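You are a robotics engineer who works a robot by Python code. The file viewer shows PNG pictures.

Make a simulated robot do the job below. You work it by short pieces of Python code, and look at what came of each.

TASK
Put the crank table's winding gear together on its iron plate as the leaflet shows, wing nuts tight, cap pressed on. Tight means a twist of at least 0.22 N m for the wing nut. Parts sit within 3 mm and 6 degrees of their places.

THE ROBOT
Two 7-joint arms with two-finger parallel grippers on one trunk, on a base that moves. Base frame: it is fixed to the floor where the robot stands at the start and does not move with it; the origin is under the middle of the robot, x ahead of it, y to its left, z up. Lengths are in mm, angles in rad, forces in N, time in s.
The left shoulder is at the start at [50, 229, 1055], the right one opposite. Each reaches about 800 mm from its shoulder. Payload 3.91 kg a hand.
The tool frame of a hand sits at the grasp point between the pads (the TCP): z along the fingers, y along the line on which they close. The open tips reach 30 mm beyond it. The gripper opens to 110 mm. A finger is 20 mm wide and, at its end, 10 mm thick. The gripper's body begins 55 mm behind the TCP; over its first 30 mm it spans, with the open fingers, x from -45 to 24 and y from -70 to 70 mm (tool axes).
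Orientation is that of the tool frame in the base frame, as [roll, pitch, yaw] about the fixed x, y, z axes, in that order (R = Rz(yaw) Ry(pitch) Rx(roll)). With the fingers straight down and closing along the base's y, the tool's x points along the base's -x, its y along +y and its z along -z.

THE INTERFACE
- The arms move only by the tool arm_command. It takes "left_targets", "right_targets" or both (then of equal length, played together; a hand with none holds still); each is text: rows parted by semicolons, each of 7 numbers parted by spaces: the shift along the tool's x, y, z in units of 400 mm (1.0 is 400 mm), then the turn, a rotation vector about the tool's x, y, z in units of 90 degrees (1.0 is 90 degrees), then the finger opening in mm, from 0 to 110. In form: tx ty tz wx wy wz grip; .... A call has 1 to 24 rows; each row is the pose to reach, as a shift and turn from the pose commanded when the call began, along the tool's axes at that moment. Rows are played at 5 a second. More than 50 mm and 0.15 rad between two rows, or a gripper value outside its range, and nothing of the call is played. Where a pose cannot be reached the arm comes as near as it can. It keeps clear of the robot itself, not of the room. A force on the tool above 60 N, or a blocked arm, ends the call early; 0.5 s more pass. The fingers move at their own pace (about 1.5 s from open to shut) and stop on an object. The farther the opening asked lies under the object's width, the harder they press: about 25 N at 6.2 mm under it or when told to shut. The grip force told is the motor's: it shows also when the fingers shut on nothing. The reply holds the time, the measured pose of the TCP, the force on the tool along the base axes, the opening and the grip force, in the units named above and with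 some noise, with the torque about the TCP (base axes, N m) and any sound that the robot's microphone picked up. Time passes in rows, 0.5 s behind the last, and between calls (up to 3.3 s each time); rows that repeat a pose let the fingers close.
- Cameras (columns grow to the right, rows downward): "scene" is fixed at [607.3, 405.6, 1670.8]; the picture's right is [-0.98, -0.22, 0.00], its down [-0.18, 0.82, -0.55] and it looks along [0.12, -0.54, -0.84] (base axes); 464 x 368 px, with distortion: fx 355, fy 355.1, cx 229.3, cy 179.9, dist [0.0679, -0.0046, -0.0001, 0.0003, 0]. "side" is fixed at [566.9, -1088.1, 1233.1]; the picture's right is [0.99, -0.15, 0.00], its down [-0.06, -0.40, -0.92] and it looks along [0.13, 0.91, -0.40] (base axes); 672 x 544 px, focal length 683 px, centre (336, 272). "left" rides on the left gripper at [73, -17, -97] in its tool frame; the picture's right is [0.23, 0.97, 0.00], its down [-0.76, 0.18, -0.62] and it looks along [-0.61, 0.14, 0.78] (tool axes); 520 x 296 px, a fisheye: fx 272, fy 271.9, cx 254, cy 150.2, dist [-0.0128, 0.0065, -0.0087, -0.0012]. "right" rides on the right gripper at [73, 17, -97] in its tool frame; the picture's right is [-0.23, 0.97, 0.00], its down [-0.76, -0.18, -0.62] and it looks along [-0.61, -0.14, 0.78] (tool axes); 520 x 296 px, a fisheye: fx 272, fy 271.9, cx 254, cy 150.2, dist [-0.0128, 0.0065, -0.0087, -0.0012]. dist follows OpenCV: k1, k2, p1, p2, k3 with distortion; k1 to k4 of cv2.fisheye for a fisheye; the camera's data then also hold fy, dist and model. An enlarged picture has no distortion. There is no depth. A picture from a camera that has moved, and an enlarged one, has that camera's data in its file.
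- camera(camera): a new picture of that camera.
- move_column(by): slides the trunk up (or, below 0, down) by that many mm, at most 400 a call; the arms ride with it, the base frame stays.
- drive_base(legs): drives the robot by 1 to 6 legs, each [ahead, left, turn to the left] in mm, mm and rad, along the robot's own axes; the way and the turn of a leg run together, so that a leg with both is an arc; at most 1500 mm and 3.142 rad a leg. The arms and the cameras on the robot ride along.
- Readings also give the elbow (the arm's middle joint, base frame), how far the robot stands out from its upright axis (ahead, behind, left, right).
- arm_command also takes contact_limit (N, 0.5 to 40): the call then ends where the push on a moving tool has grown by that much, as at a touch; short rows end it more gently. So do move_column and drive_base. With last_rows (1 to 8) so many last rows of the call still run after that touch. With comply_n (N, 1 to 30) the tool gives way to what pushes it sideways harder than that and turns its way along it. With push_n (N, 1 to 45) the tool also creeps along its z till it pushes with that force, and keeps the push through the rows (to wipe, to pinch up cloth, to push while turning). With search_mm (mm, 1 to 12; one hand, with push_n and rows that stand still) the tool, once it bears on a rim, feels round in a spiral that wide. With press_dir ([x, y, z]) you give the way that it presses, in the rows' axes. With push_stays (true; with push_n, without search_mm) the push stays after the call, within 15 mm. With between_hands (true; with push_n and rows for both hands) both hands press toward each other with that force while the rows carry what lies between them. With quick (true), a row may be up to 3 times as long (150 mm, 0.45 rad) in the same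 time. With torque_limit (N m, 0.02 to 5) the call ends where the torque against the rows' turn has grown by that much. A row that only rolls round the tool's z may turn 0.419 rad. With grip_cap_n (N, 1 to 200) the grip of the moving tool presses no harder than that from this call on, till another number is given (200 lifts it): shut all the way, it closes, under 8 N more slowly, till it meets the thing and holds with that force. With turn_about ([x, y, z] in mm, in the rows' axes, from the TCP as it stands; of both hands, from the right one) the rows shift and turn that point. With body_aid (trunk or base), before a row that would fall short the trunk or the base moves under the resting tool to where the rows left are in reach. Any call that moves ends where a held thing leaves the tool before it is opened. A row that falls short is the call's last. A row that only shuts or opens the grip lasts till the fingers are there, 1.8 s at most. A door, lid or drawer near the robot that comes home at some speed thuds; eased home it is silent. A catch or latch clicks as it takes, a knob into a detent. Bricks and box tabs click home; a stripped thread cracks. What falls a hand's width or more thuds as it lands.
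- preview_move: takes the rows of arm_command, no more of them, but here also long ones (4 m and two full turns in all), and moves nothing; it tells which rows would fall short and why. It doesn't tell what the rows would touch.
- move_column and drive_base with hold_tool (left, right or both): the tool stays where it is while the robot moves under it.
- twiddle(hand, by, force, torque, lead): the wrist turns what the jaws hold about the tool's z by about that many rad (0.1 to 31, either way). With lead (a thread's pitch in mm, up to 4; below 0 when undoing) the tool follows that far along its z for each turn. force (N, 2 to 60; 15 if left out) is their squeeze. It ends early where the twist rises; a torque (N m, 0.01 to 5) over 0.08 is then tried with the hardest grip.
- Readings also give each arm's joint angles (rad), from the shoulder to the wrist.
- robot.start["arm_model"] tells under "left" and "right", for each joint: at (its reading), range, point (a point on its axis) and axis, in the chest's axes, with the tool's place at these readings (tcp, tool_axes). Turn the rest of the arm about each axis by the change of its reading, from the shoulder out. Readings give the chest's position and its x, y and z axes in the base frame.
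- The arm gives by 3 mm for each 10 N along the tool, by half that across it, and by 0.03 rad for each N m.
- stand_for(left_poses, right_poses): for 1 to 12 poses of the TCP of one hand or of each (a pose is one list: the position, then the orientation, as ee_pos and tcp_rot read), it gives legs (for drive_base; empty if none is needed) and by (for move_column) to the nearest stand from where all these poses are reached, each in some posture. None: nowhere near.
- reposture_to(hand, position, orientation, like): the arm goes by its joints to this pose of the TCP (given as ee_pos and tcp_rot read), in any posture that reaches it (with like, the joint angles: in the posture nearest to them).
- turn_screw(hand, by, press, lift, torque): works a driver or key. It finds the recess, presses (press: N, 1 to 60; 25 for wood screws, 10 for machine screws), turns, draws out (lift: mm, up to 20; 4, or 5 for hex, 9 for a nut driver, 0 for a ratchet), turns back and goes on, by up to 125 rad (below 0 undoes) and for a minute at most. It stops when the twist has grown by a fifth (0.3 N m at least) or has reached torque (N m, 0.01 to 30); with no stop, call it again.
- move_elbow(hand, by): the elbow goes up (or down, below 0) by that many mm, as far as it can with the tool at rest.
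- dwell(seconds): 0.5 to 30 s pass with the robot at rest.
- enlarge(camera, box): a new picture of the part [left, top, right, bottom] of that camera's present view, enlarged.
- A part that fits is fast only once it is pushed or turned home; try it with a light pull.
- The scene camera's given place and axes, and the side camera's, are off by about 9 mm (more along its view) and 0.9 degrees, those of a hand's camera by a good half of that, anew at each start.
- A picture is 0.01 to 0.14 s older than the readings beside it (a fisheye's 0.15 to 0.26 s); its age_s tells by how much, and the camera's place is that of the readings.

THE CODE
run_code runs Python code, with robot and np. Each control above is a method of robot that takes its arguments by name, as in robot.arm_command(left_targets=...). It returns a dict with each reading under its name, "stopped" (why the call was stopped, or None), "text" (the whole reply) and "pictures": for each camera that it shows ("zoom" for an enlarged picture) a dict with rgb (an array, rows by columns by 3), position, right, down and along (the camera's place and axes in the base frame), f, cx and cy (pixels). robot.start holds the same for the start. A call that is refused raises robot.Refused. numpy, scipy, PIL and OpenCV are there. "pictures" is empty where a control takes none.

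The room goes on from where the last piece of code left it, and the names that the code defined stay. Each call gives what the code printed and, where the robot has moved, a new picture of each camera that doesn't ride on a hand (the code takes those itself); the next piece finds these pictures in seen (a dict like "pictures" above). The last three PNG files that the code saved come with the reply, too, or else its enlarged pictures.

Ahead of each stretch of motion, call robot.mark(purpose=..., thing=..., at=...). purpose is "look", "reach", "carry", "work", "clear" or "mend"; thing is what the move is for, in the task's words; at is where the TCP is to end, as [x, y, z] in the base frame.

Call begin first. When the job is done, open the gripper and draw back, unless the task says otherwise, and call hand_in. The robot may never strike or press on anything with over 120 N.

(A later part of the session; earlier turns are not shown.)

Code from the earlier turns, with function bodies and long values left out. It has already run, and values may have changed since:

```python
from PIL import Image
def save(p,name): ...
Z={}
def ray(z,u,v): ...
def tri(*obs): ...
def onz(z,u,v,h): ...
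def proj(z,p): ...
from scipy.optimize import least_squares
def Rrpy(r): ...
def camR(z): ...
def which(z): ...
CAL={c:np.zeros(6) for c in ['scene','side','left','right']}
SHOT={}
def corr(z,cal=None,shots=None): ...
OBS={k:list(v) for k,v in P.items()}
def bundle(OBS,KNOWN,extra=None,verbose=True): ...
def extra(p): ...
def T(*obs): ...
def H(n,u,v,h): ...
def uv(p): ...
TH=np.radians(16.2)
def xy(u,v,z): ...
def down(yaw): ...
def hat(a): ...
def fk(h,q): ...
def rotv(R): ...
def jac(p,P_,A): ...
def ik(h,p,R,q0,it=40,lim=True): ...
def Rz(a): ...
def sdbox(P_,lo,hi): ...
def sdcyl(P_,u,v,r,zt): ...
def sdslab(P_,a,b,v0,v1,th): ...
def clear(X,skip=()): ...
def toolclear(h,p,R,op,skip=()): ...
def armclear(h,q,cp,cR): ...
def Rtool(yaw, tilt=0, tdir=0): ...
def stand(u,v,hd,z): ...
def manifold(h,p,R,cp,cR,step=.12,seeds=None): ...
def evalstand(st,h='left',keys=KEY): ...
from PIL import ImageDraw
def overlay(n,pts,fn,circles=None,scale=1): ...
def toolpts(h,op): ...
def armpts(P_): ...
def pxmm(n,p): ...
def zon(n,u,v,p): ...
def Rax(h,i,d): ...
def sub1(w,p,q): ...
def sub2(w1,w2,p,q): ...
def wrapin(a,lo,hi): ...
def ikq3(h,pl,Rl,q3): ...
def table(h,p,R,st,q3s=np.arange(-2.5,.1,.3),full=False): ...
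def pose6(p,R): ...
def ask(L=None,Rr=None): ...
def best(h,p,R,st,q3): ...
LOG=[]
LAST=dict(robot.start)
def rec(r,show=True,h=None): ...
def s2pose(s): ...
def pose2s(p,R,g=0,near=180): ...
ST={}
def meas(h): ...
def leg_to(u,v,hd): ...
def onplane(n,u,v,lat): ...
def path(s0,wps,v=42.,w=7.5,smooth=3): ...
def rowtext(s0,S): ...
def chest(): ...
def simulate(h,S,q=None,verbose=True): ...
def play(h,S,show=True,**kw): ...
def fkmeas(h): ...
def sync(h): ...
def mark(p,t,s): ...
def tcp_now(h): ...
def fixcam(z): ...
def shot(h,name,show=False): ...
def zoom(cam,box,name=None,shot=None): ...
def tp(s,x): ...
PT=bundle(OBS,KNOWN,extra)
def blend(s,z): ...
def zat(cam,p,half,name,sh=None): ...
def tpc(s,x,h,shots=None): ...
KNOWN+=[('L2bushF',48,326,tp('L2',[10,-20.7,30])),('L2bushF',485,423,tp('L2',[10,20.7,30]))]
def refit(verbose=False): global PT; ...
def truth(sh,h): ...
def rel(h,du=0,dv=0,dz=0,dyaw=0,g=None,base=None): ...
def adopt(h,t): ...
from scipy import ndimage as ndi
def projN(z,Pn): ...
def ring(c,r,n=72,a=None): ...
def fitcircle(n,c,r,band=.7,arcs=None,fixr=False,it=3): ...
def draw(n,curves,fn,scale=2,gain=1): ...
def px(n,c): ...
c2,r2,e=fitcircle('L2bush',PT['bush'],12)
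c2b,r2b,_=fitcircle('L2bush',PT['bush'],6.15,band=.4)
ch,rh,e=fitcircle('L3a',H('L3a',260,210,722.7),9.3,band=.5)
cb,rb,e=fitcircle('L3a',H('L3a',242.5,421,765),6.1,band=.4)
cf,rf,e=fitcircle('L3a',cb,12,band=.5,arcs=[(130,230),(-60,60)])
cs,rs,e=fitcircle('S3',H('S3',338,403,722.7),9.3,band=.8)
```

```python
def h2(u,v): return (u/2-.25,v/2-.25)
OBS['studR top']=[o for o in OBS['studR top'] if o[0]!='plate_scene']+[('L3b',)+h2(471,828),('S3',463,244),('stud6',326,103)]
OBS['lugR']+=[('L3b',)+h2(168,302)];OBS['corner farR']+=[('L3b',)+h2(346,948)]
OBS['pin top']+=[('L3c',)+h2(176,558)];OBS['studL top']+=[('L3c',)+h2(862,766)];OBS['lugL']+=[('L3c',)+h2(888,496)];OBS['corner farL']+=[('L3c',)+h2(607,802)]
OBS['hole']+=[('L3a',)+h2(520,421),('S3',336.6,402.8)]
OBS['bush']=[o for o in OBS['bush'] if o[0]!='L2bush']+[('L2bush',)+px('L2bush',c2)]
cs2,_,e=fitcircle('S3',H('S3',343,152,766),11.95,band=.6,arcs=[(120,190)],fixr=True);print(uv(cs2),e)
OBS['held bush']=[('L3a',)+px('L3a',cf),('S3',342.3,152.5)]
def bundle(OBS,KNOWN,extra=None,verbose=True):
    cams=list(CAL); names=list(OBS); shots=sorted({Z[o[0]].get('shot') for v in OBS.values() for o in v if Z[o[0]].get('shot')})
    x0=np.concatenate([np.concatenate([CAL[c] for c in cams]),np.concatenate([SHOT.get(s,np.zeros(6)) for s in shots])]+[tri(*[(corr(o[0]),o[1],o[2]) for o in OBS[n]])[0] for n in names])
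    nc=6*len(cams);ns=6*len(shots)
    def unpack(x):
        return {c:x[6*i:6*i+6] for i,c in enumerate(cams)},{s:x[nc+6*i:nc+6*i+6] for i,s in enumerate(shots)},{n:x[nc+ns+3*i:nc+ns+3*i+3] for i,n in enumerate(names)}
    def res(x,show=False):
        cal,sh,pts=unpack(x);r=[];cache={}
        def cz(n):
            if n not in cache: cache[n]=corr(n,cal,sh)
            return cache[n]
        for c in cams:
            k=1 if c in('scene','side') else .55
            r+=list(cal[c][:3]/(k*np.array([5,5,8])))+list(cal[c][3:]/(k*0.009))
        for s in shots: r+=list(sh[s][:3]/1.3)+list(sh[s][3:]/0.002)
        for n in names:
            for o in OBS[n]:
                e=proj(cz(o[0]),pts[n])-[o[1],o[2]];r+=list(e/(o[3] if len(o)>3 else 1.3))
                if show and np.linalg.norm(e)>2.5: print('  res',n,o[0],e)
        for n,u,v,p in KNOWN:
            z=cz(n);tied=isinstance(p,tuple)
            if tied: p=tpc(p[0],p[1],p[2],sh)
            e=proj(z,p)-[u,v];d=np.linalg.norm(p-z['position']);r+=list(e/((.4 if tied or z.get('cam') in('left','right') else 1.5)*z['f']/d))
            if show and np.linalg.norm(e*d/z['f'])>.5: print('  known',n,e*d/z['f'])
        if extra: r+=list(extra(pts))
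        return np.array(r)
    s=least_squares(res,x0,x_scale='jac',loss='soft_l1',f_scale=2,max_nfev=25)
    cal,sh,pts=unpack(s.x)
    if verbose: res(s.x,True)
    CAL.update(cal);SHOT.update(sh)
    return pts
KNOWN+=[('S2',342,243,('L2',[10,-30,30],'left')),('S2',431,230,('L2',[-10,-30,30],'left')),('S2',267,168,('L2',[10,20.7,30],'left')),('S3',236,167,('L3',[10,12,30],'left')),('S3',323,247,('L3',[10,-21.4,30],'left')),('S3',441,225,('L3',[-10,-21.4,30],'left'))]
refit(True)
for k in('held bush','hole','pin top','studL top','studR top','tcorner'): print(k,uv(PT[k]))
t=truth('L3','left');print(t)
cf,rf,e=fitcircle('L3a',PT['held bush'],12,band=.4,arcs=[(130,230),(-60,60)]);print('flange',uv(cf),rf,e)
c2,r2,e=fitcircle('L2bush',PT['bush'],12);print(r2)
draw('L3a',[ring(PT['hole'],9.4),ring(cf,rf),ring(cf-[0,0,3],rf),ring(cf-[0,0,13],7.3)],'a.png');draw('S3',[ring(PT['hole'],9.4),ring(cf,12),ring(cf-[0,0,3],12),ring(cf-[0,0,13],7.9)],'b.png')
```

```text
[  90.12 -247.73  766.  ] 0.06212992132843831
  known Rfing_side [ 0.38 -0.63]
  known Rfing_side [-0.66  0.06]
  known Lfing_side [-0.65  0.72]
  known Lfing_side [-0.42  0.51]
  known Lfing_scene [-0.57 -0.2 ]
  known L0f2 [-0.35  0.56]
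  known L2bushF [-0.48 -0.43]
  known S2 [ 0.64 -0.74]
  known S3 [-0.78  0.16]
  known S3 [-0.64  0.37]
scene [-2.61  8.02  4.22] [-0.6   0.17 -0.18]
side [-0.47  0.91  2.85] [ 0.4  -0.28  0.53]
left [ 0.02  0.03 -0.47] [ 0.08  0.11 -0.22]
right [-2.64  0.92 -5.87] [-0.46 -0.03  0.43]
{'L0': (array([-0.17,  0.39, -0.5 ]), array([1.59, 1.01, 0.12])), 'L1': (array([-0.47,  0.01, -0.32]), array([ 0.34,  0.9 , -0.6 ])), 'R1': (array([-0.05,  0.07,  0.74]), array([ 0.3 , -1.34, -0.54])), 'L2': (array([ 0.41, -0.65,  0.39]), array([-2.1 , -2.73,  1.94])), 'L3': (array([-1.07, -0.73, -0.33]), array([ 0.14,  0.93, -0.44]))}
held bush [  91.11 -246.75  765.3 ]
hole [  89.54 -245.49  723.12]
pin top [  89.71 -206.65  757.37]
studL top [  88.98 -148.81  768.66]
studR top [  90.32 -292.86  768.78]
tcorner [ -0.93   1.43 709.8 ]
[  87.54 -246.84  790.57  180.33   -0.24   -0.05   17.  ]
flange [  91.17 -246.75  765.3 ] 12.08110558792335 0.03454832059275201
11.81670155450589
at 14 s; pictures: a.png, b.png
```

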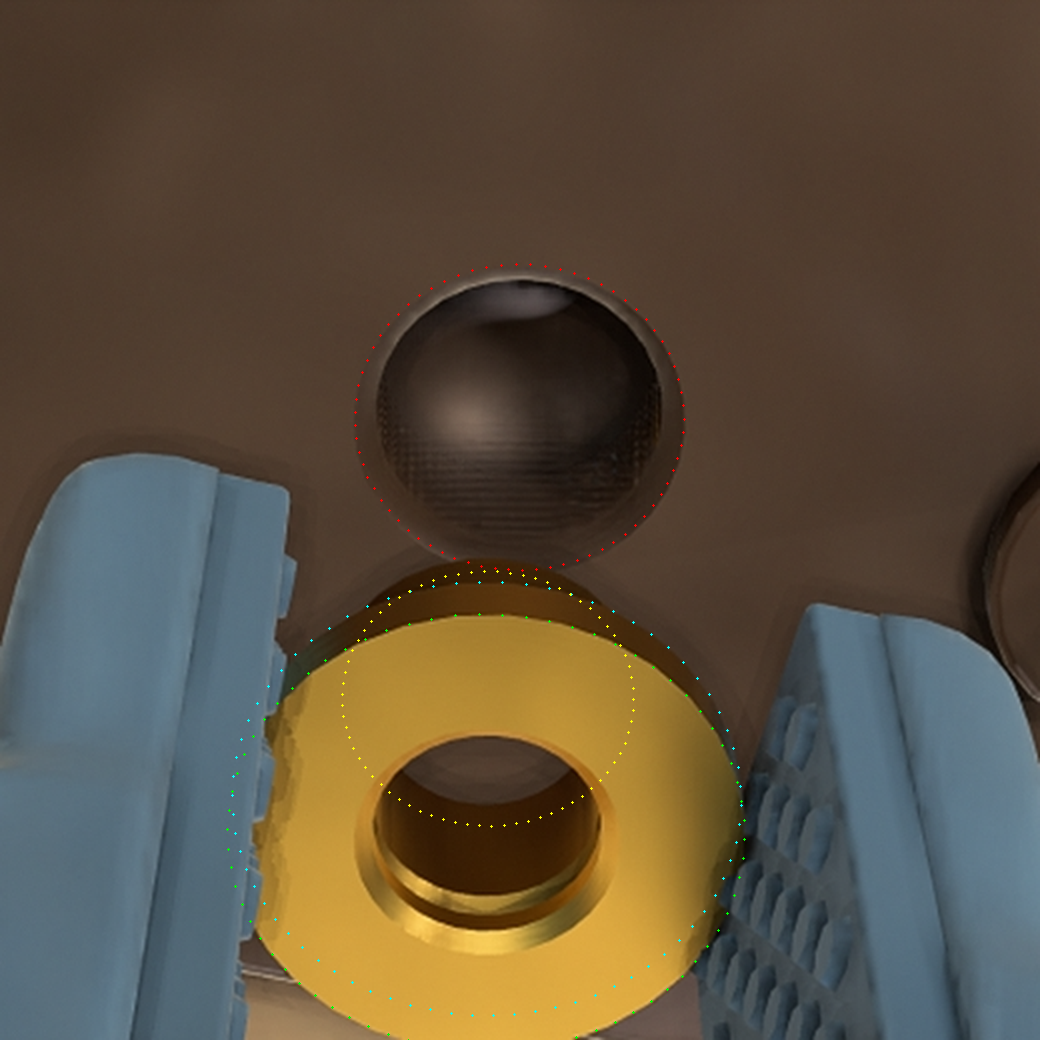

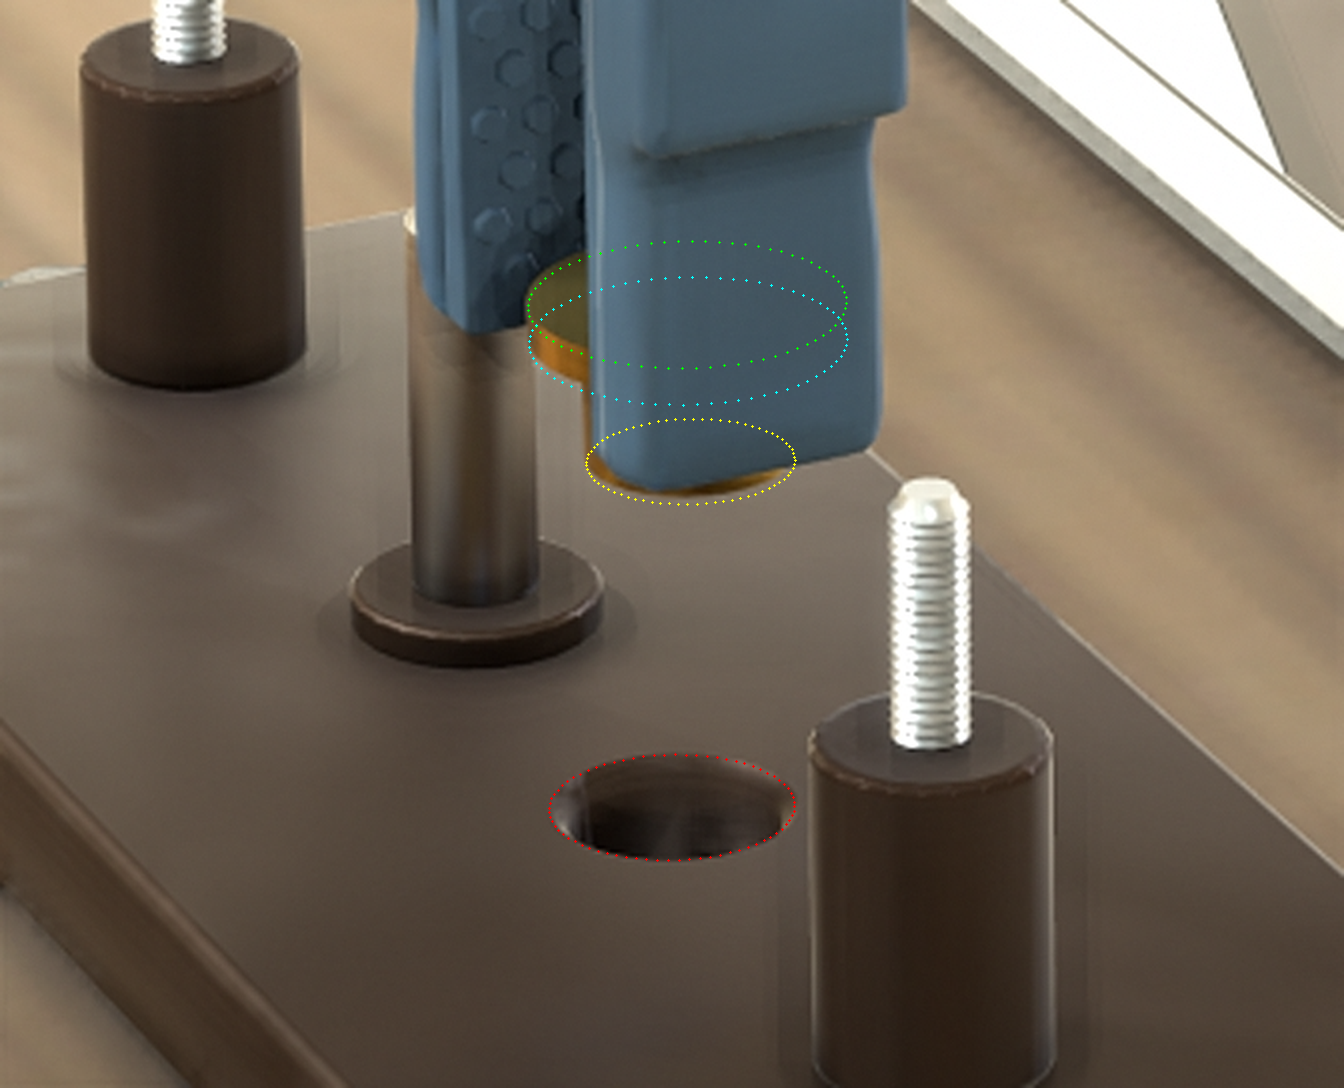

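```python
d=uv(PT['hole'])-uv(PT['held bush']);print(d)
a=rel('left',d[0],d[1],-18);b_=rel('left',d[0],d[1],-37.0)
mark('carry','bush',b_)
S=np.vstack([path(ST['left'],[(a,7)],smooth=1),path(a,[(b_,4)],smooth=1)])
r=play('left',S,contact_limit=6);print(r['text'])
```

```text
[ -1.57   1.26 -42.17]
stopped: stopped in row 8 (left hand): the force on the tool changed by as much as was asked; the commanded pose now lies on the row's line, as far along as the tool got clock 16.0
left [  86.06 -242.85  760.2   180.34   -0.29   -0.04   22.6 ] F [ 0.52 -0.36 -0.1 ] M [ 0.02 -0.03  0.01] grip 24.1 q [ 1.09  0.7  -1.96  1.79 -2.17  1.03 -1.35] elbow [ 122.35    0.69 1117.9 ] chest z 1237.0
STOP: stopped in row 8 (left hand): the force on the tool changed by as much as was asked; the commanded pose now lies on the row's line, as far along as the tool got
clock: 16.0
left_ee_pos: [685.1, -20.5, 760.2]
left_tcp_rot: [3.141, 0.005, -2.853]
left_force: [0.6, -0.2, -0.1]
left_moment: [0.03, -0.02, 0.01]
left_opening: 22.6
left_grasp_force: 24.1
left_joint angles: [1.089, 0.702, -1.957, 1.794, -2.171, 1.028, -1.349]
left_elbow: [652.0, 223.5, 1117.9]
right_ee_pos: [633.0, -503.2, 1176.5]
right_tcp_rot: [-3.141, -0.001, 2.979]
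right_force: [0.8, -0.3, -0.1]
right_moment: [0.0, -0.01, 0.0]
right_opening: 110.1
right_grasp_force: 0.0
right_joint angles: [1.464, 1.175, -0.993, 2.046, -1.377, 2.014, -2.239]
right_elbow: [417.2, -669.2, 1233.6]
left joints allow a turn about the tool's z of: [1.92, -5.061]
trunk travel left (down, up): [-457.0, 46.0]
robot x, y, heading: [321.1, -138.5, -0.156]
stands out: [416.0, 295.0, 484.0, 578.0]
chest position: [319.6, -136.6, 1237.0]
chest axes: [[0.9867, -0.1624, 0.0001], [0.1624, 0.9867, 0.0001], [-0.0001, 0.0, 1.0]]
stopped in row 8 (left hand): the force on the tool changed by as much as was asked; the commanded pose now lies on the row's line, as far along as the tool got
at 16 s; pictures: scene, side
```

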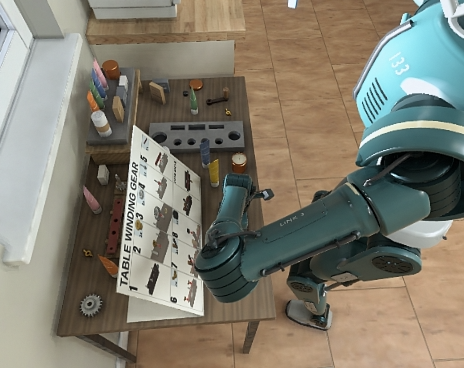

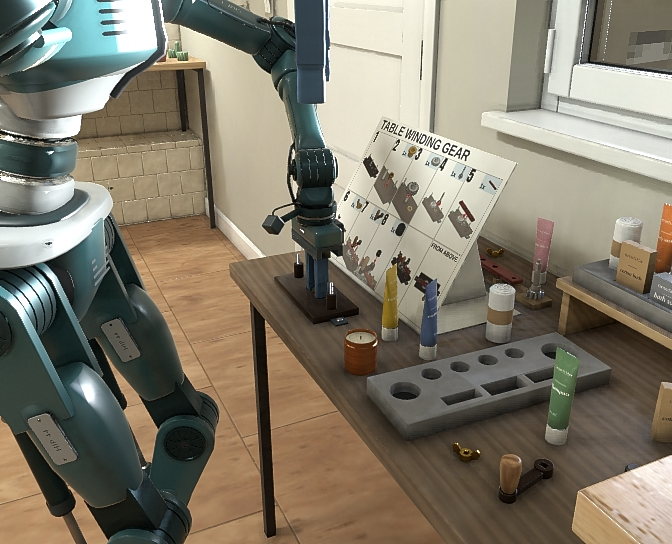

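```python
def newshot(h,name,feats=()):
    shot(h,name)
shot('left','L4')
zat('left',xy(89,-246,730),43,'L4a','L4');zat('left',xy(89,-305,745),43,'L4b','L4');zat('left',xy(89,-180,750),70,'L4c','L4')
zat('side',xy(89,-246,735),20,'S4')
draw('L4a',[ring(PT['hole'],9.4)],'a.png');draw('S4',[ring(PT['hole'],9.4)],'b.png');
print(truth('L4','left'),fkmeas('left'))
def centre(n,p,r,**k):
    c,rr,e=fitcircle(n,p,r,**k);return c,rr,e
draw('L4c',[[PT['studL top'],PT['pin top'],PT['lugL']]],'c.png',gain=1.3)
```

```text
cam-derived minus reading [ 2.27 -0.13  1.97]
[  86.8  -242.51  760.93  180.32   -0.26   -0.01   17.  ] [  86.07 -241.65  760.29  180.33   -0.22   -0.02   22.6 ]
at 16 s; pictures: a.png, b.png, c.png
```

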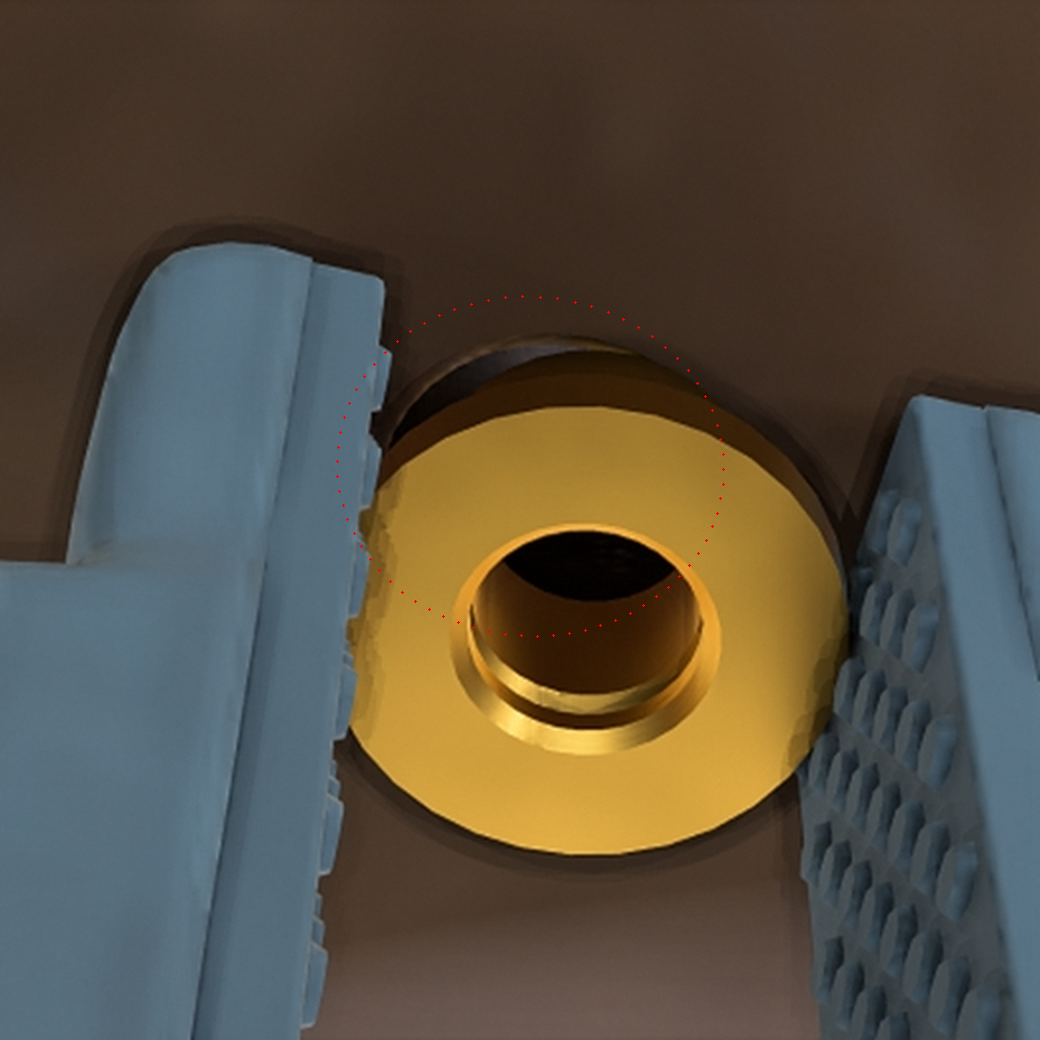

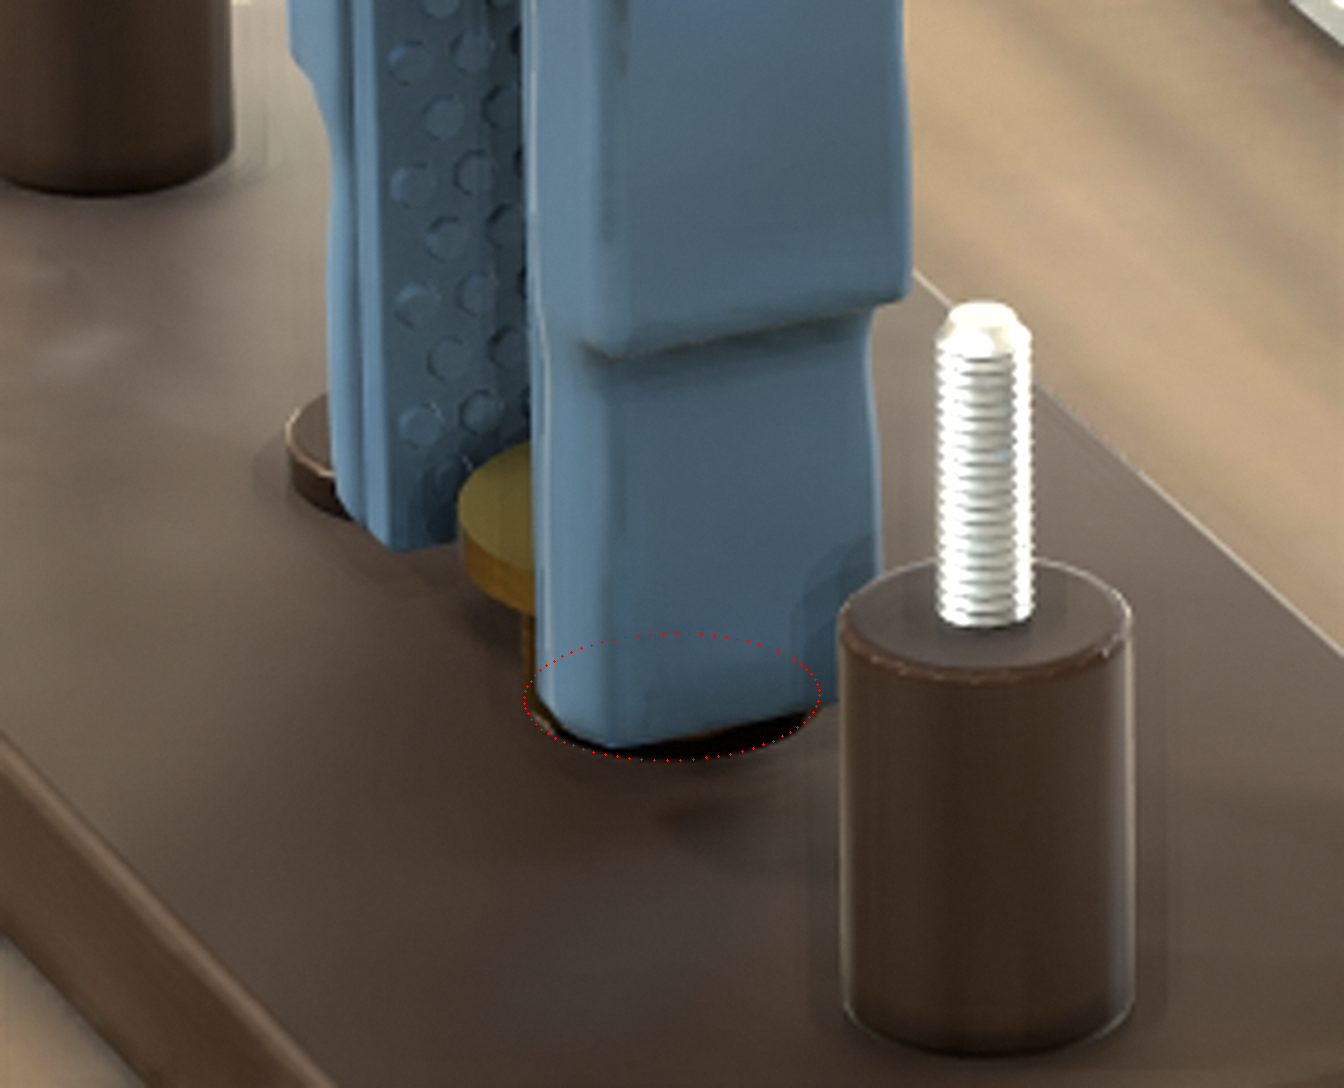

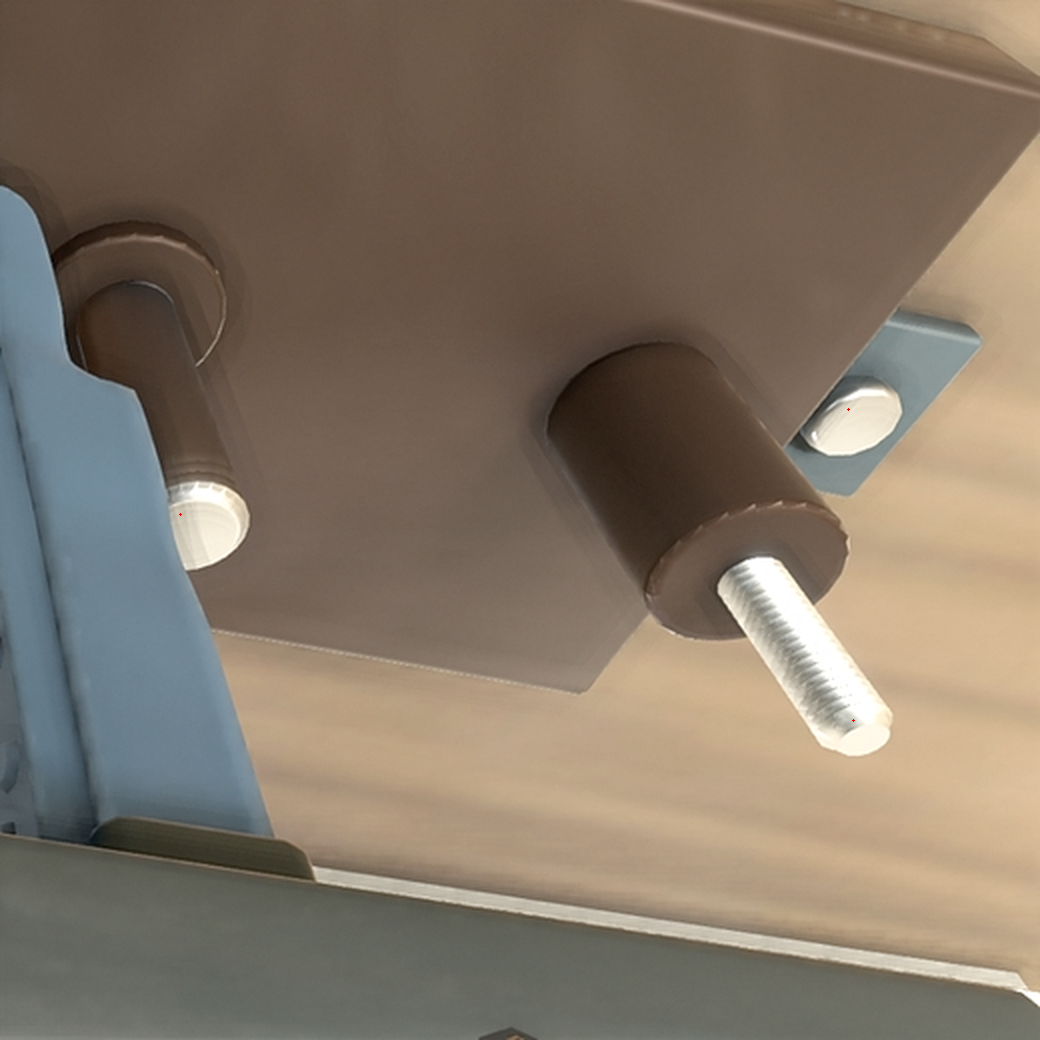

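```python
def locate(sh,obs,h,w=1.3):
    """fit the pose error of one hand view to known points: obs = (picture,u,v,point)"""
    def res(x):
        r=list(x[:3]/1.5)+list(x[3:]/.002)
        for n,u,v,p in obs: r+=list((proj(corr(n,CAL,{sh:x}),p)-[u,v])/w)
        return r
    s=least_squares(res,np.zeros(6),x_scale=[1,1,1,.002,.002,.002],loss='soft_l1',f_scale=2);SHOT[sh]=s.x;print('locate',s.x[:3],s.x[3:]*1000,'res px',np.round(s.fun[6:]*w,1));return truth(sh,h)
obs=[('L4c',)+h2(855,420)+(PT['lugL'],),('L4c',)+h2(864,739)+(PT['studL top'],),('L4c',)+h2(199,532)+(PT['pin top'],),('L4c',)+h2(583,694)+(PT['corner farL'],)]
locate('L4',obs,'left')
c,rr,e=fitcircle('L4b',PT['studR top']-[0,0,20],8.9,band=.8);print(uv(c),rr,e)
c3,rr,e=fitcircle('L3b',PT['studR top']-[0,0,20],8.9,band=.8);print(uv(c3),rr,e)
obs.append(('L4b',)+px('L4b',c)+(c3,));t=locate('L4',obs,'left');print(t)
zb=t[2]-(790.57-765.3)
cf,rf,e=fitcircle('L4a',H('L4a',*h2(586,628),zb),12.05,band=.5,arcs=[(130,230),(-60,60)]);print('flange',uv(cf),rf,e,uv(cf)-t[:3],uv(PT['hole'])-uv(cf))
draw('L4a',[ring(PT['hole'],9.4),ring(cf,rf)],'a.png',scale=1.5);draw('S4',[ring(PT['hole'],9.4),ring(cf,12),ring(cf-[0,0,13],7.9)],'b.png',scale=1.3)
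for l in LOG[-4:]: print(l['clock'],l['left_joint angles'],l['chest position'])
```

```text
locate [-0.67 -2.31 -0.3 ] [0.69 0.25 0.81] res px [ 0.3  1.4  0.1 -1.  -1.5  0.1  1.3 -0.4]
[  90.28 -293.68  748.78] 9.033449639269923 0.06340168862644674
[  90.04 -292.91  748.78] 8.956836964625772 0.0691921323975947
locate [-0.52 -1.72 -0.9 ] [1.41 0.58 0.2 ] res px [ 0.4  1.   0.4 -0.5 -3.1  0.3  1.  -0.2  0.3 -0.3]
[  85.8  -243.86  760.04  180.33   -0.25   -0.1    17.  ]
flange [  89.45 -243.67  734.77] 12.08869450932277 0.04490341696683056 [  3.65   0.18 -25.27] [  0.09  -1.82 -11.65]
9.5 [1.152, 1.374, -2.173, 2.147, -2.354, 0.84, -1.587] [318.7, -137.7, 1237.2]
11.1 [1.037, 1.253, -2.176, 2.009, -2.445, 0.749, -1.473] [318.6, -137.7, 1237.2]
13.8 [1.147, 0.73, -1.943, 1.869, -2.131, 1.082, -1.344] [319.7, -136.6, 1237.1]
16.0 [1.089, 0.702, -1.957, 1.794, -2.171, 1.028, -1.349] [319.6, -136.6, 1237.0]
at 16 s; pictures: a.png, b.png
```

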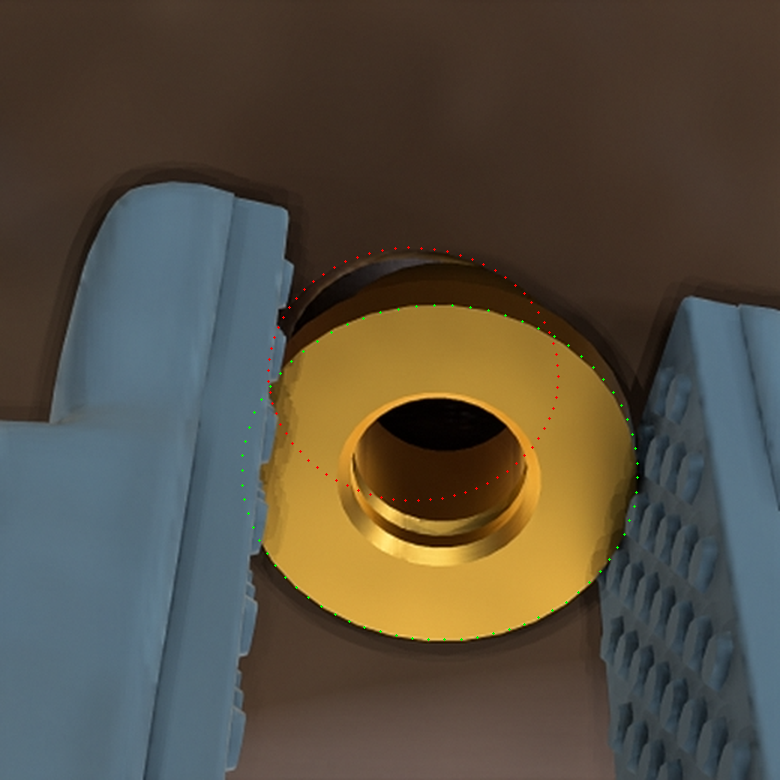

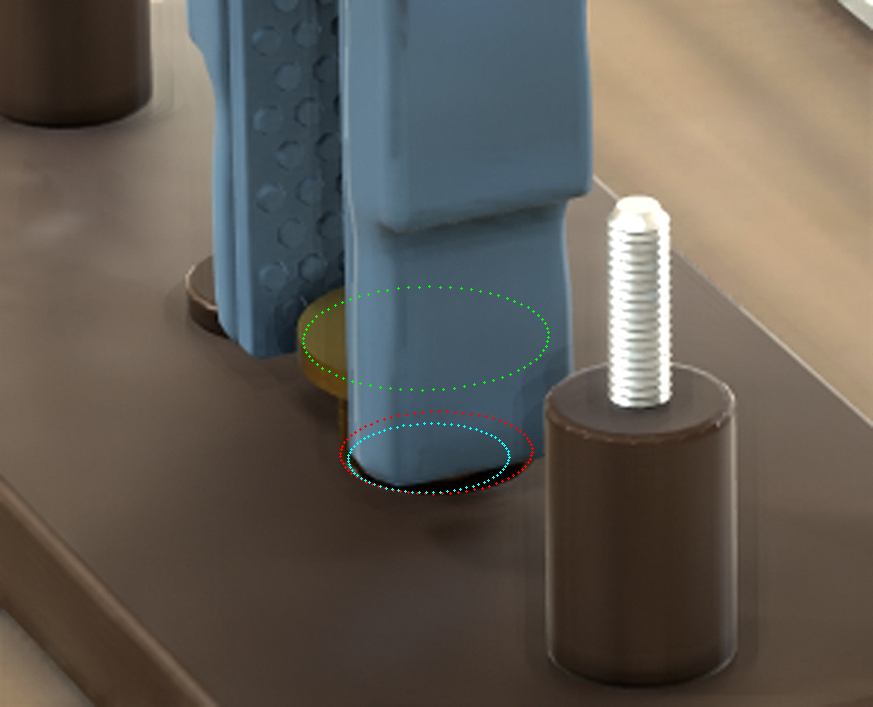

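```python
ST['left']=np.r_[t[:6],17]
a=rel('left',.5,-1.9,.3);b_=rel('left',.5,-1.9,-6.7)
r=play('left',np.vstack([a,a,path(a,[(b_,2.4)],smooth=1),b_]),contact_limit=8);print(r['left_opening'],fkmeas('left'),r['text'].splitlines()[-1])
```

```text
stopped: None clock 17.3
left [  86.44 -244.42  755.8   180.34   -0.29   -0.04   22.6 ] F [-0.1   0.03 -0.4 ] M [-0.02  0.01 -0.02] grip 23.6 q [ 1.08  0.69 -1.96  1.77 -2.17  1.02 -1.35] elbow [ 121.64    3.61 1114.7 ] chest z 1237.1
22.6 [  87.14 -244.05  754.64  180.25   -0.26    0.02   22.6 ] chest axes: [[0.9867, -0.1624, 0.0], [0.1624, 0.9867, 0.0], [0.0, 0.0, 1.0]]
at 17 s; pictures: scene, side
```

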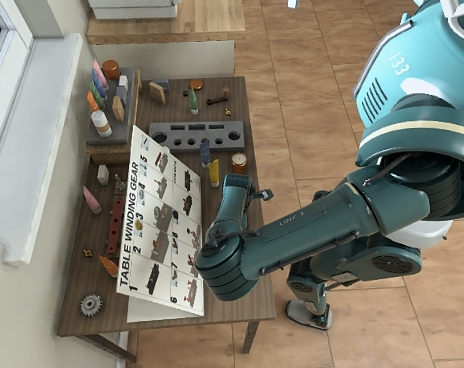

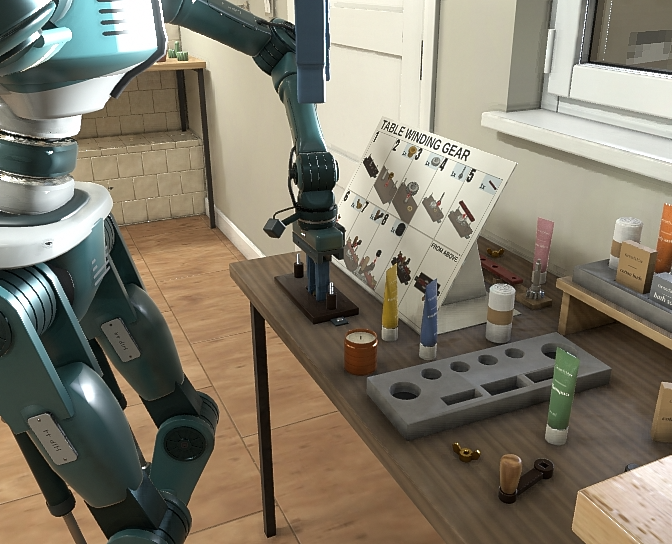

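```python
a=rel('left',dz=-1.3);b_=rel('left',dz=-2.6)
r=play('left',np.vstack([a,b_,b_]),contact_limit=8)
print(fkmeas('left'))
mark('clear','bush',rel('left',dz=12))
r=play('left',np.vstack([rel('left',dz=.5,g=30),rel('left',dz=5,g=31),rel('left',dz=12,g=31)]))
```

```text
stopped: None clock 18.1
left [  87.01 -246.04  754.3   180.33   -0.29    0.09   22.6 ] F [ 2.26 -0.45  4.8 ] M [ 0.05  0.04 -0.03] grip 23.7 q [ 1.07  0.69 -1.96  1.77 -2.18  1.02 -1.35] elbow [ 121.01    2.54 1114.3 ] chest z 1237.2
[  86.3  -243.49  753.3   180.29   -0.23    0.01   22.6 ]
stopped: None clock 20.4
left [  87.05 -245.54  764.8   180.34   -0.23   -0.04   30.9 ] F [ 0.19 -0.78  0.3 ] M [0.02 0.01 0.02] grip 0.0 q [ 1.09  0.7  -1.95  1.8  -2.17  1.04 -1.35] elbow [ 122.55    6.05 1118.5 ] chest z 1237.1
at 20 s; pictures: scene, side
```

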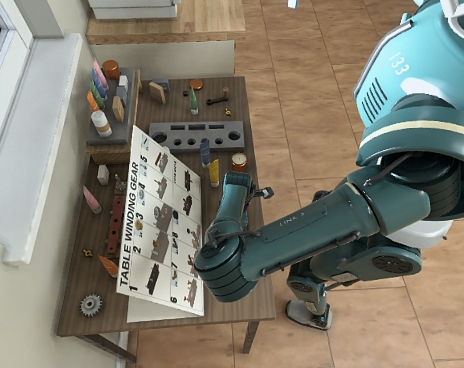

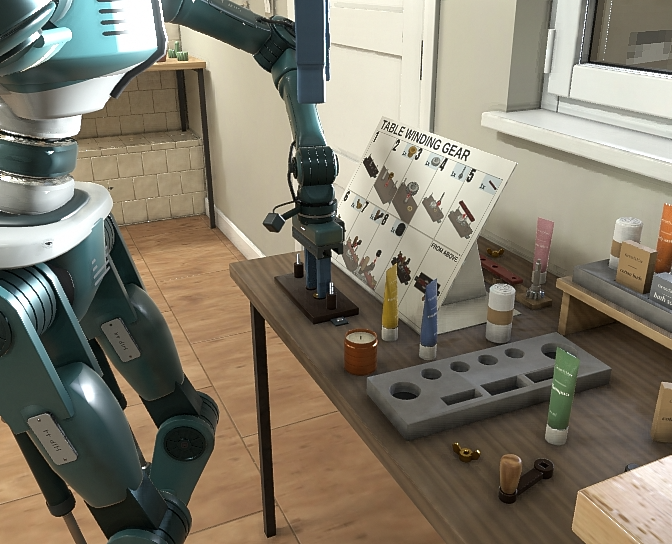

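```python
zat('side',xy(89,-246,732),18,'S5');hp=PT['hole']
draw('S5',[ring(hp+[0,0,3],12),ring(hp,12)],'b.png',scale=1.5)
shot('left','L5');zat('left',xy(89,-246,726),43,'L5a','L5');draw('L5a',[ring(hp+[0,0,3],12)],'a.png',scale=1.5)
```

```text
cam-derived minus reading [ 0.28 -0.19  1.53]
at 20 s; pictures: b.png, a.png
```

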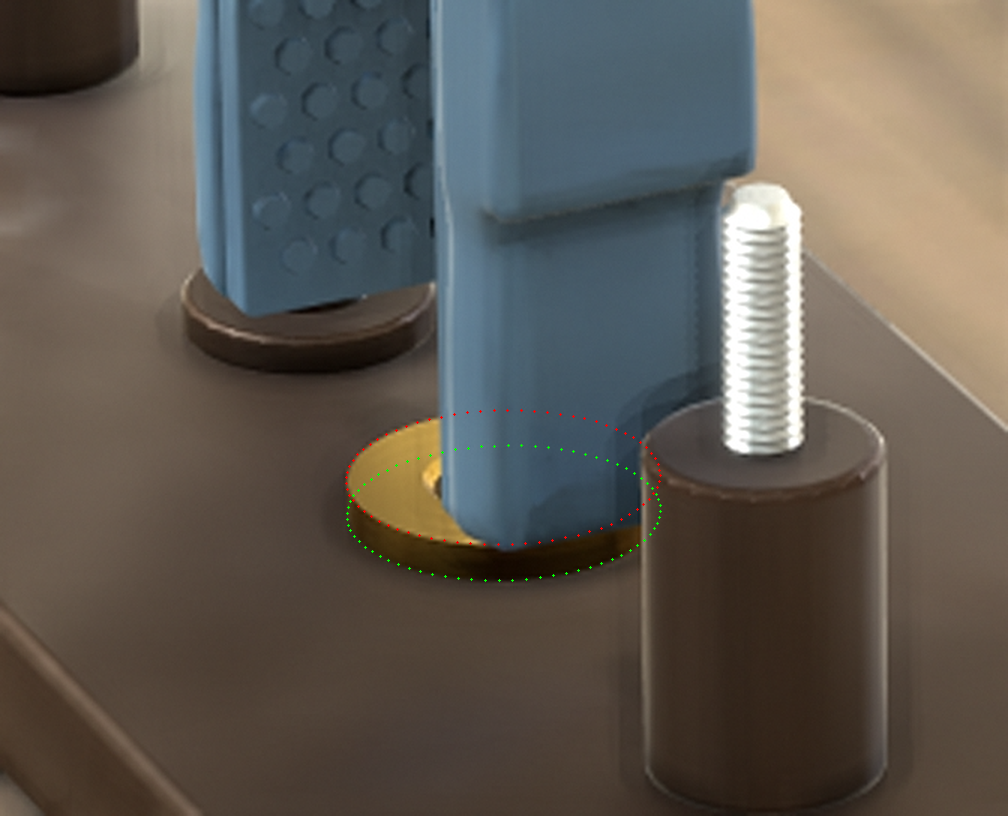

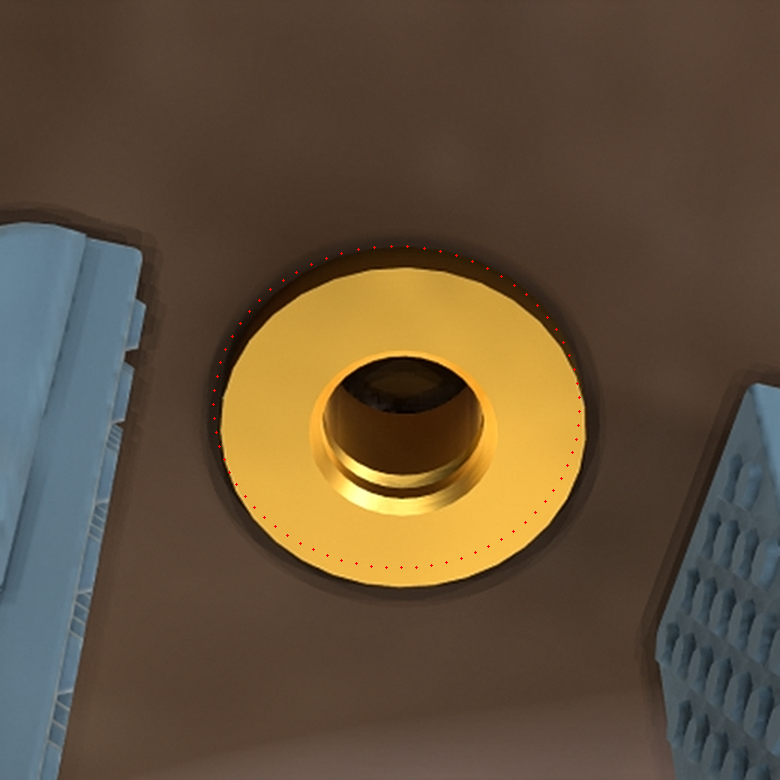

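```python
Rn=Rtool(168,11,168)
FAR={'gear':(xy(466,-57,750),Rtool(260)),'pinion':(xy(425,-403,790),Rtool(200)),'bridge':(xy(428,-266,756),Rtool(270)),'nut':(xy(496,-196.5,713)-30*Rn[:,2],Rn)}
NEAR={'gear h':(xy(90,-207,812),Rtool(200)),'pinion h':(xy(90,-246,825),Rtool(180)),'bridge h':(xy(90,-226,835),Rtool(90)),'studR':(xy(90,-293,815),Rtool(180)),'studL':(xy(90,-149,815),Rtool(180))}
rows=[]
for hd in(-20,-30,-35,-40,-45,-50,-60):
    u=-(25*np.cos(np.radians(hd))-130*np.sin(np.radians(hd))+60+27)
    for v in range(-460,-119,30):
        for z in(1240,1260,1275):
            o={k:best('left',*FAR[k],(u,v,hd,z),-2.1) for k in FAR};n={k:best('left',*NEAR[k],(u,v,hd,z),-1.9) for k in NEAR}
            if all(o.values()) and all(n[k] for k in NEAR if k[:4]!='stud'):
                lo=min(x[1][3] for x in o.values());hi=max(n[k][1][3] for k in NEAR if k[:4]!='stud')
                rows.append((min((lo-.45)/2,2.51-hi),(round(u),v,hd,z),[int(x[0]) for x in o.values()],round(lo,2),[round(float(x[1][3]),2) if x else None for x in n.values()]))
rows.sort(key=lambda r:-r[0])
for r in rows[:25]: print(*r[1:])
```

```text
(-203, -250, -50, 1275) [14, 36, 27, 21] 0.81 [2.27, 2.27, 2.33, 2.17, None]
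(-212, -220, -60, 1275) [14, 38, 31, 21] 0.85 [2.28, 2.29, 2.35, 2.19, None]
(-197, -250, -45, 1260) [14, 33, 24, 21] 0.77 [2.3, 2.29, 2.35, 2.17, 2.35]
(-197, -280, -45, 1275) [14, 35, 25, 21] 0.76 [2.28, 2.28, 2.34, 2.18, None]
(-212, -190, -60, 1260) [14, 36, 30, 21] 0.83 [2.31, 2.3, 2.36, 2.18, None]
(-203, -280, -50, 1275) [14, 38, 27, 21] 0.76 [2.29, 2.31, 2.36, 2.22, None]
(-212, -190, -60, 1275) [14, 35, 29, 21] 0.75 [2.26, 2.25, 2.31, 2.13, None]
(-190, -280, -40, 1260) [14, 33, 22, 21] 0.8 [2.31, 2.31, 2.36, 2.2, 2.35]
(-203, -220, -50, 1260) [14, 33, 26, 21] 0.74 [2.29, 2.28, 2.34, 2.15, 2.35]
(-212, -160, -60, 1240) [14, 34, 28, 21] 0.76 [2.33, 2.3, 2.37, 2.17, 2.41]
(-182, -310, -35, 1260) [14, 33, 20, 21] 0.76 [2.31, 2.32, 2.37, 2.22, 2.34]
(-190, -280, -40, 1275) [14, 32, 22, 21] 0.72 [2.26, 2.26, 2.32, 2.15, 2.3]
(-203, -250, -50, 1260) [14, 36, 27, 21] 0.88 [2.32, 2.32, 2.38, 2.21, None]
(-197, -220, -45, 1240) [14, 31, 23, 21] 0.71 [2.33, 2.3, 2.37, 2.17, 2.4]
(-174, -310, -30, 1260) [14, 30, 17, 19] 0.71 [2.29, 2.29, 2.35, 2.18, 2.33]
(-190, -250, -40, 1240) [14, 31, 22, 21] 0.74 [2.34, 2.32, 2.38, 2.19, 2.41]
(-197, -310, -45, 1275) [14, 37, 25, 21] 0.7 [2.29, 2.31, 2.36, 2.23, None]
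(-197, -280, -45, 1260) [14, 36, 25, 21] 0.84 [2.33, 2.33, 2.39, 2.23, None]
(-197, -250, -45, 1275) [14, 32, 24, 21] 0.69 [2.25, 2.24, 2.3, 2.13, 2.3]
(-190, -310, -40, 1275) [14, 35, 23, 21] 0.69 [2.28, 2.29, 2.34, 2.2, None]
(-190, -310, -40, 1260) [14, 35, 23, 21] 0.78 [2.33, 2.34, 2.39, 2.25, None]
(-155, -340, -20, 1240) [14, 26, 12, 12] 0.71 [2.34, 2.34, 2.39, 2.23, 2.38]
(-212, -220, -60, 1260) [14, 39, 31, 21] 0.93 [2.34, 2.34, 2.4, 2.23, None]
(-174, -340, -30, 1260) [14, 32, 18, 19] 0.68 [2.31, 2.33, 2.38, 2.23, 2.33]
(-182, -340, -35, 1260) [14, 35, 20, 21] 0.7 [2.33, 2.35, 2.4, 2.26, 2.34]
at 20 s; pictures: none, as the robot has not moved
```

```python
def simulate(h,S,q=None,verbose=True,st=None,trace=False):
    cp,cR=chest() if st is None else stand(*st);q=np.array(LAST[h+'_joint angles'] if q is None else q);wa=(1e9,);wt=(1e9,);bad=[];Q=[]
    for i,s in enumerate(S):
        p,R=s2pose(s);q,ok=ik(h,cR.T@(p-cp),cR.T@R,q);Q.append(q)
        if not ok: bad.append(i)
        a=armclear(h,q,cp,cR);t=toolclear(h,p,R,s[6]);wa=min(wa,(round(a[0]),a[1],i));wt=min(wt,(round(t[0]),t[1],i))
        if trace: print(i,s,q,round(a[0]),a[1],round(t[0]),t[1])
    Q=np.array(Q)
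    if verbose: print('rows',len(S),'arm',wa,'tool',wt,'unreached',bad,'\n  q end',q,'\n  min',Q.min(0),'max',Q.max(0))
    return q
sync('left');s0=ST['left'];print(s0)
S1=path(s0,[(rel('left',dz=45,g=34),25),(120,-200,900,200,0,0,40),(205,-110,1050,235,0,0,42)])
q=simulate('left',S1)
for st in[(-190,-255,-41,1237),(-192,-265,-42,1257),(-203,-240,-50,1257)]:
    cp,cR=stand(*st);p,R,_,_=fk('left',q);s1=pose2s(cR@p+cp,cR@R,42,220);print(st,s1)
    S2=path(s1,[(428,-75,1045,258,0,0,42),(436,-60,850,260,0,0,42),((466,-57,800,260,0,0,42),25),((466,-57,750,260,0,0,42),15)])
    q2=simulate('left',S2,q,st=st)
    S3=path(S2[-1],[((466,-57,790,260,0,0,22),15),(436,-62,850,260,0,0,22),(428,-90,1045,255,0,0,22),(290,-260,1045,220,0,0,22),(140,-260,880,200,0,0,22),(90,-207,830,200,0,0,22),(90,-207,767,200,0,0,22)])
    q3=simulate('left',S3,q2,st=st)
    S4=path(S3[-1],[(90,-207,820,200,0,0,30),(150,-270,890,200,0,0,30),(280,-370,1030,205,0,0,30),(425,-403,1030,205,0,0,30),(425,-403,790,205,0,0,30)])
    q4=simulate('left',S4,q3,st=st)
```

```text
[  86.9  -244.76  764.58  180.28   -0.24   -0.     31.  ]
rows 12 arm (152, 'yellow', 0) tool (91, 'yellow', 0) unreached [] 
  q end [ 1.62  1.31 -1.62  2.01 -1.56  1.57 -1.03] 
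  min [ 1.1   0.71 -1.95  1.82 -2.16  1.05 -1.35] max [ 1.62  1.31 -1.62  2.12 -1.56  1.57 -1.03]
(-190, -255, -41, 1237) [ 332.01 -251.57 1049.9   219.55   -0.      0.     42.  ]
rows 18 arm (14, 'sill', 14) tool (18, 'orange', 17) unreached [] 
  q end [ 1.04  1.14 -1.96  0.98 -1.19  0.74 -1.32] 
  min [ 1.04  1.14 -1.98  0.98 -1.59  0.74 -1.32] max [ 1.62  1.64 -1.62  2.   -1.19  1.57 -1.01]
rows 26 arm (14, 'sill', 0) tool (19, 'sill', 4) unreached [] 
  q end [ 0.94  0.97 -2.15  2.21 -2.66  1.07 -0.4 ] 
  min [ 0.94  0.97 -2.15  0.99 -2.66  0.74 -1.31] max [ 1.69  1.61 -1.7   2.41 -1.2   1.56 -0.4 ]
rows 21 arm (28, 'leaf', 20) tool (12, 'leaf', 17) unreached [] 
  q end [ 1.19  0.5  -1.78  0.82 -1.56  1.05 -1.64] 
  min [ 0.96  0.5  -2.15  0.82 -2.65  1.05 -1.64] max [ 1.65  1.06 -1.73  2.39 -1.51  1.47 -0.41]
(-192, -265, -42, 1257) [ 329.99 -270.68 1069.9   218.55   -0.      0.     42.  ]
rows 18 arm (14, 'sill', 14) tool (18, 'orange', 17) unreached [] 
  q end [ 0.97  1.11 -1.98  0.88 -1.06  0.7  -1.43] 
  min [ 0.97  1.11 -2.02  0.88 -1.59  0.7  -1.43] max [ 1.62  1.68 -1.62  2.01 -1.06  1.56 -1.03]
rows 26 arm (14, 'sill', 0) tool (19, 'sill', 4) unreached [] 
  q end [ 0.91  0.97 -2.19  2.16 -2.72  1.01 -0.37] 
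  min [ 0.91  0.97 -2.19  0.89 -2.72  0.7  -1.41] max [ 1.68  1.65 -1.75  2.38 -1.08  1.51 -0.37]
rows 21 arm (30, 'leaf', 20) tool (12, 'leaf', 17) unreached [] 
  q end [ 1.16  0.52 -1.82  0.79 -1.52  1.   -1.67] 
  min [ 0.93  0.52 -2.19  0.79 -2.71  1.   -1.67] max [ 1.65  1.08 -1.78  2.36 -1.51  1.41 -0.38]
(-203, -240, -50, 1257) [ 313.12 -318.27 1069.9   210.55   -0.      0.     42.  ]
rows 19 arm (14, 'sill', 15) tool (18, 'orange', 18) unreached [] 
  q end [ 1.    1.2  -2.17  0.92 -0.82  0.6  -1.5 ] 
  min [ 1.    1.2  -2.23  0.92 -1.59  0.6  -1.5 ] max [ 1.62  1.84 -1.62  2.02 -0.82  1.56 -1.01]
rows 26 arm (14, 'sill', 0) tool (19, 'sill', 4) unreached [] 
  q end [ 0.94  1.   -2.25  2.17 -2.75  0.97 -0.21] 
  min [ 0.94  1.   -2.28  0.93 -2.75  0.61 -1.48] max [ 1.76  1.82 -1.79  2.39 -0.84  1.54 -0.21]
rows 21 arm (34, 'leaf', 20) tool (12, 'leaf', 17) unreached [] 
  q end [ 1.19  0.66 -1.92  0.85 -1.41  0.94 -1.64] 
  min [ 0.96  0.66 -2.26  0.85 -2.74  0.94 -1.64] max [ 1.75  1.19 -1.9   2.38 -1.41  1.37 -0.22]
at 20 s; pictures: none, as the robot has not moved
```

```python
mark('reach','gear',(466,-57,750))
r=play('left',S1)
if not r['stopped']:
    L=leg_to(-192,-258,-42);print(L)
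    r=rec(robot.drive_base(legs=[L]));print(uv(r['chest position']),np.degrees(np.arctan2(r['chest axes'][0][1],r['chest axes'][0][0])-TH),r['text'].splitlines()[-1])
    sync('left');sync('right')
```

```text
stopped: None clock 23.3
left [ 205.3  -112.02 1050.7   234.94    0.24    0.18   41.4 ] F [-0.09  0.76  1.1 ] M [-0.   -0.01 -0.02] grip 0.0 q [ 1.55  1.31 -1.54  2.   -1.57  1.58 -1.04] elbow [  64.8   156.02 1238.8 ] chest z 1240.3
[89.18487842429361, 55.108385338335246, -0.29429494701453707]
stopped: stopped in leg 1: the robot was blocked (the scanner: something stands in the base's way); the commanded pose is now the measured one clock 26.8
left [ 271.67 -177.85 1050.6   227.09    0.22    0.11   41.4 ] F [ 0.23 -0.28 -0.3 ] M [-0.    0.02 -0.02] grip 0.0 q [ 1.55  1.31 -1.54  2.   -1.57  1.58 -1.04] elbow [ 165.61   99.76 1236.4 ] chest z 1239.2
right [-109.85 -711.09 1177.4   146.69   -0.05   -0.08  110.1 ] F [ 0.54  0.05 -0.1 ] M [0.02 0.06 0.  ] grip 0.1 q [ 1.45  1.18 -0.98  2.05 -1.38  2.01 -2.24] elbow [-375.1  -779.61 1233.6 ] chest z 1239.2
[-247.3  -251.91 1239.2 ] -33.35201619250861 stopped in leg 1: the robot was blocked (the scanner: something stands in the base's way); the commanded pose is now the measured one
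at 27 s; pictures: scene, side
```

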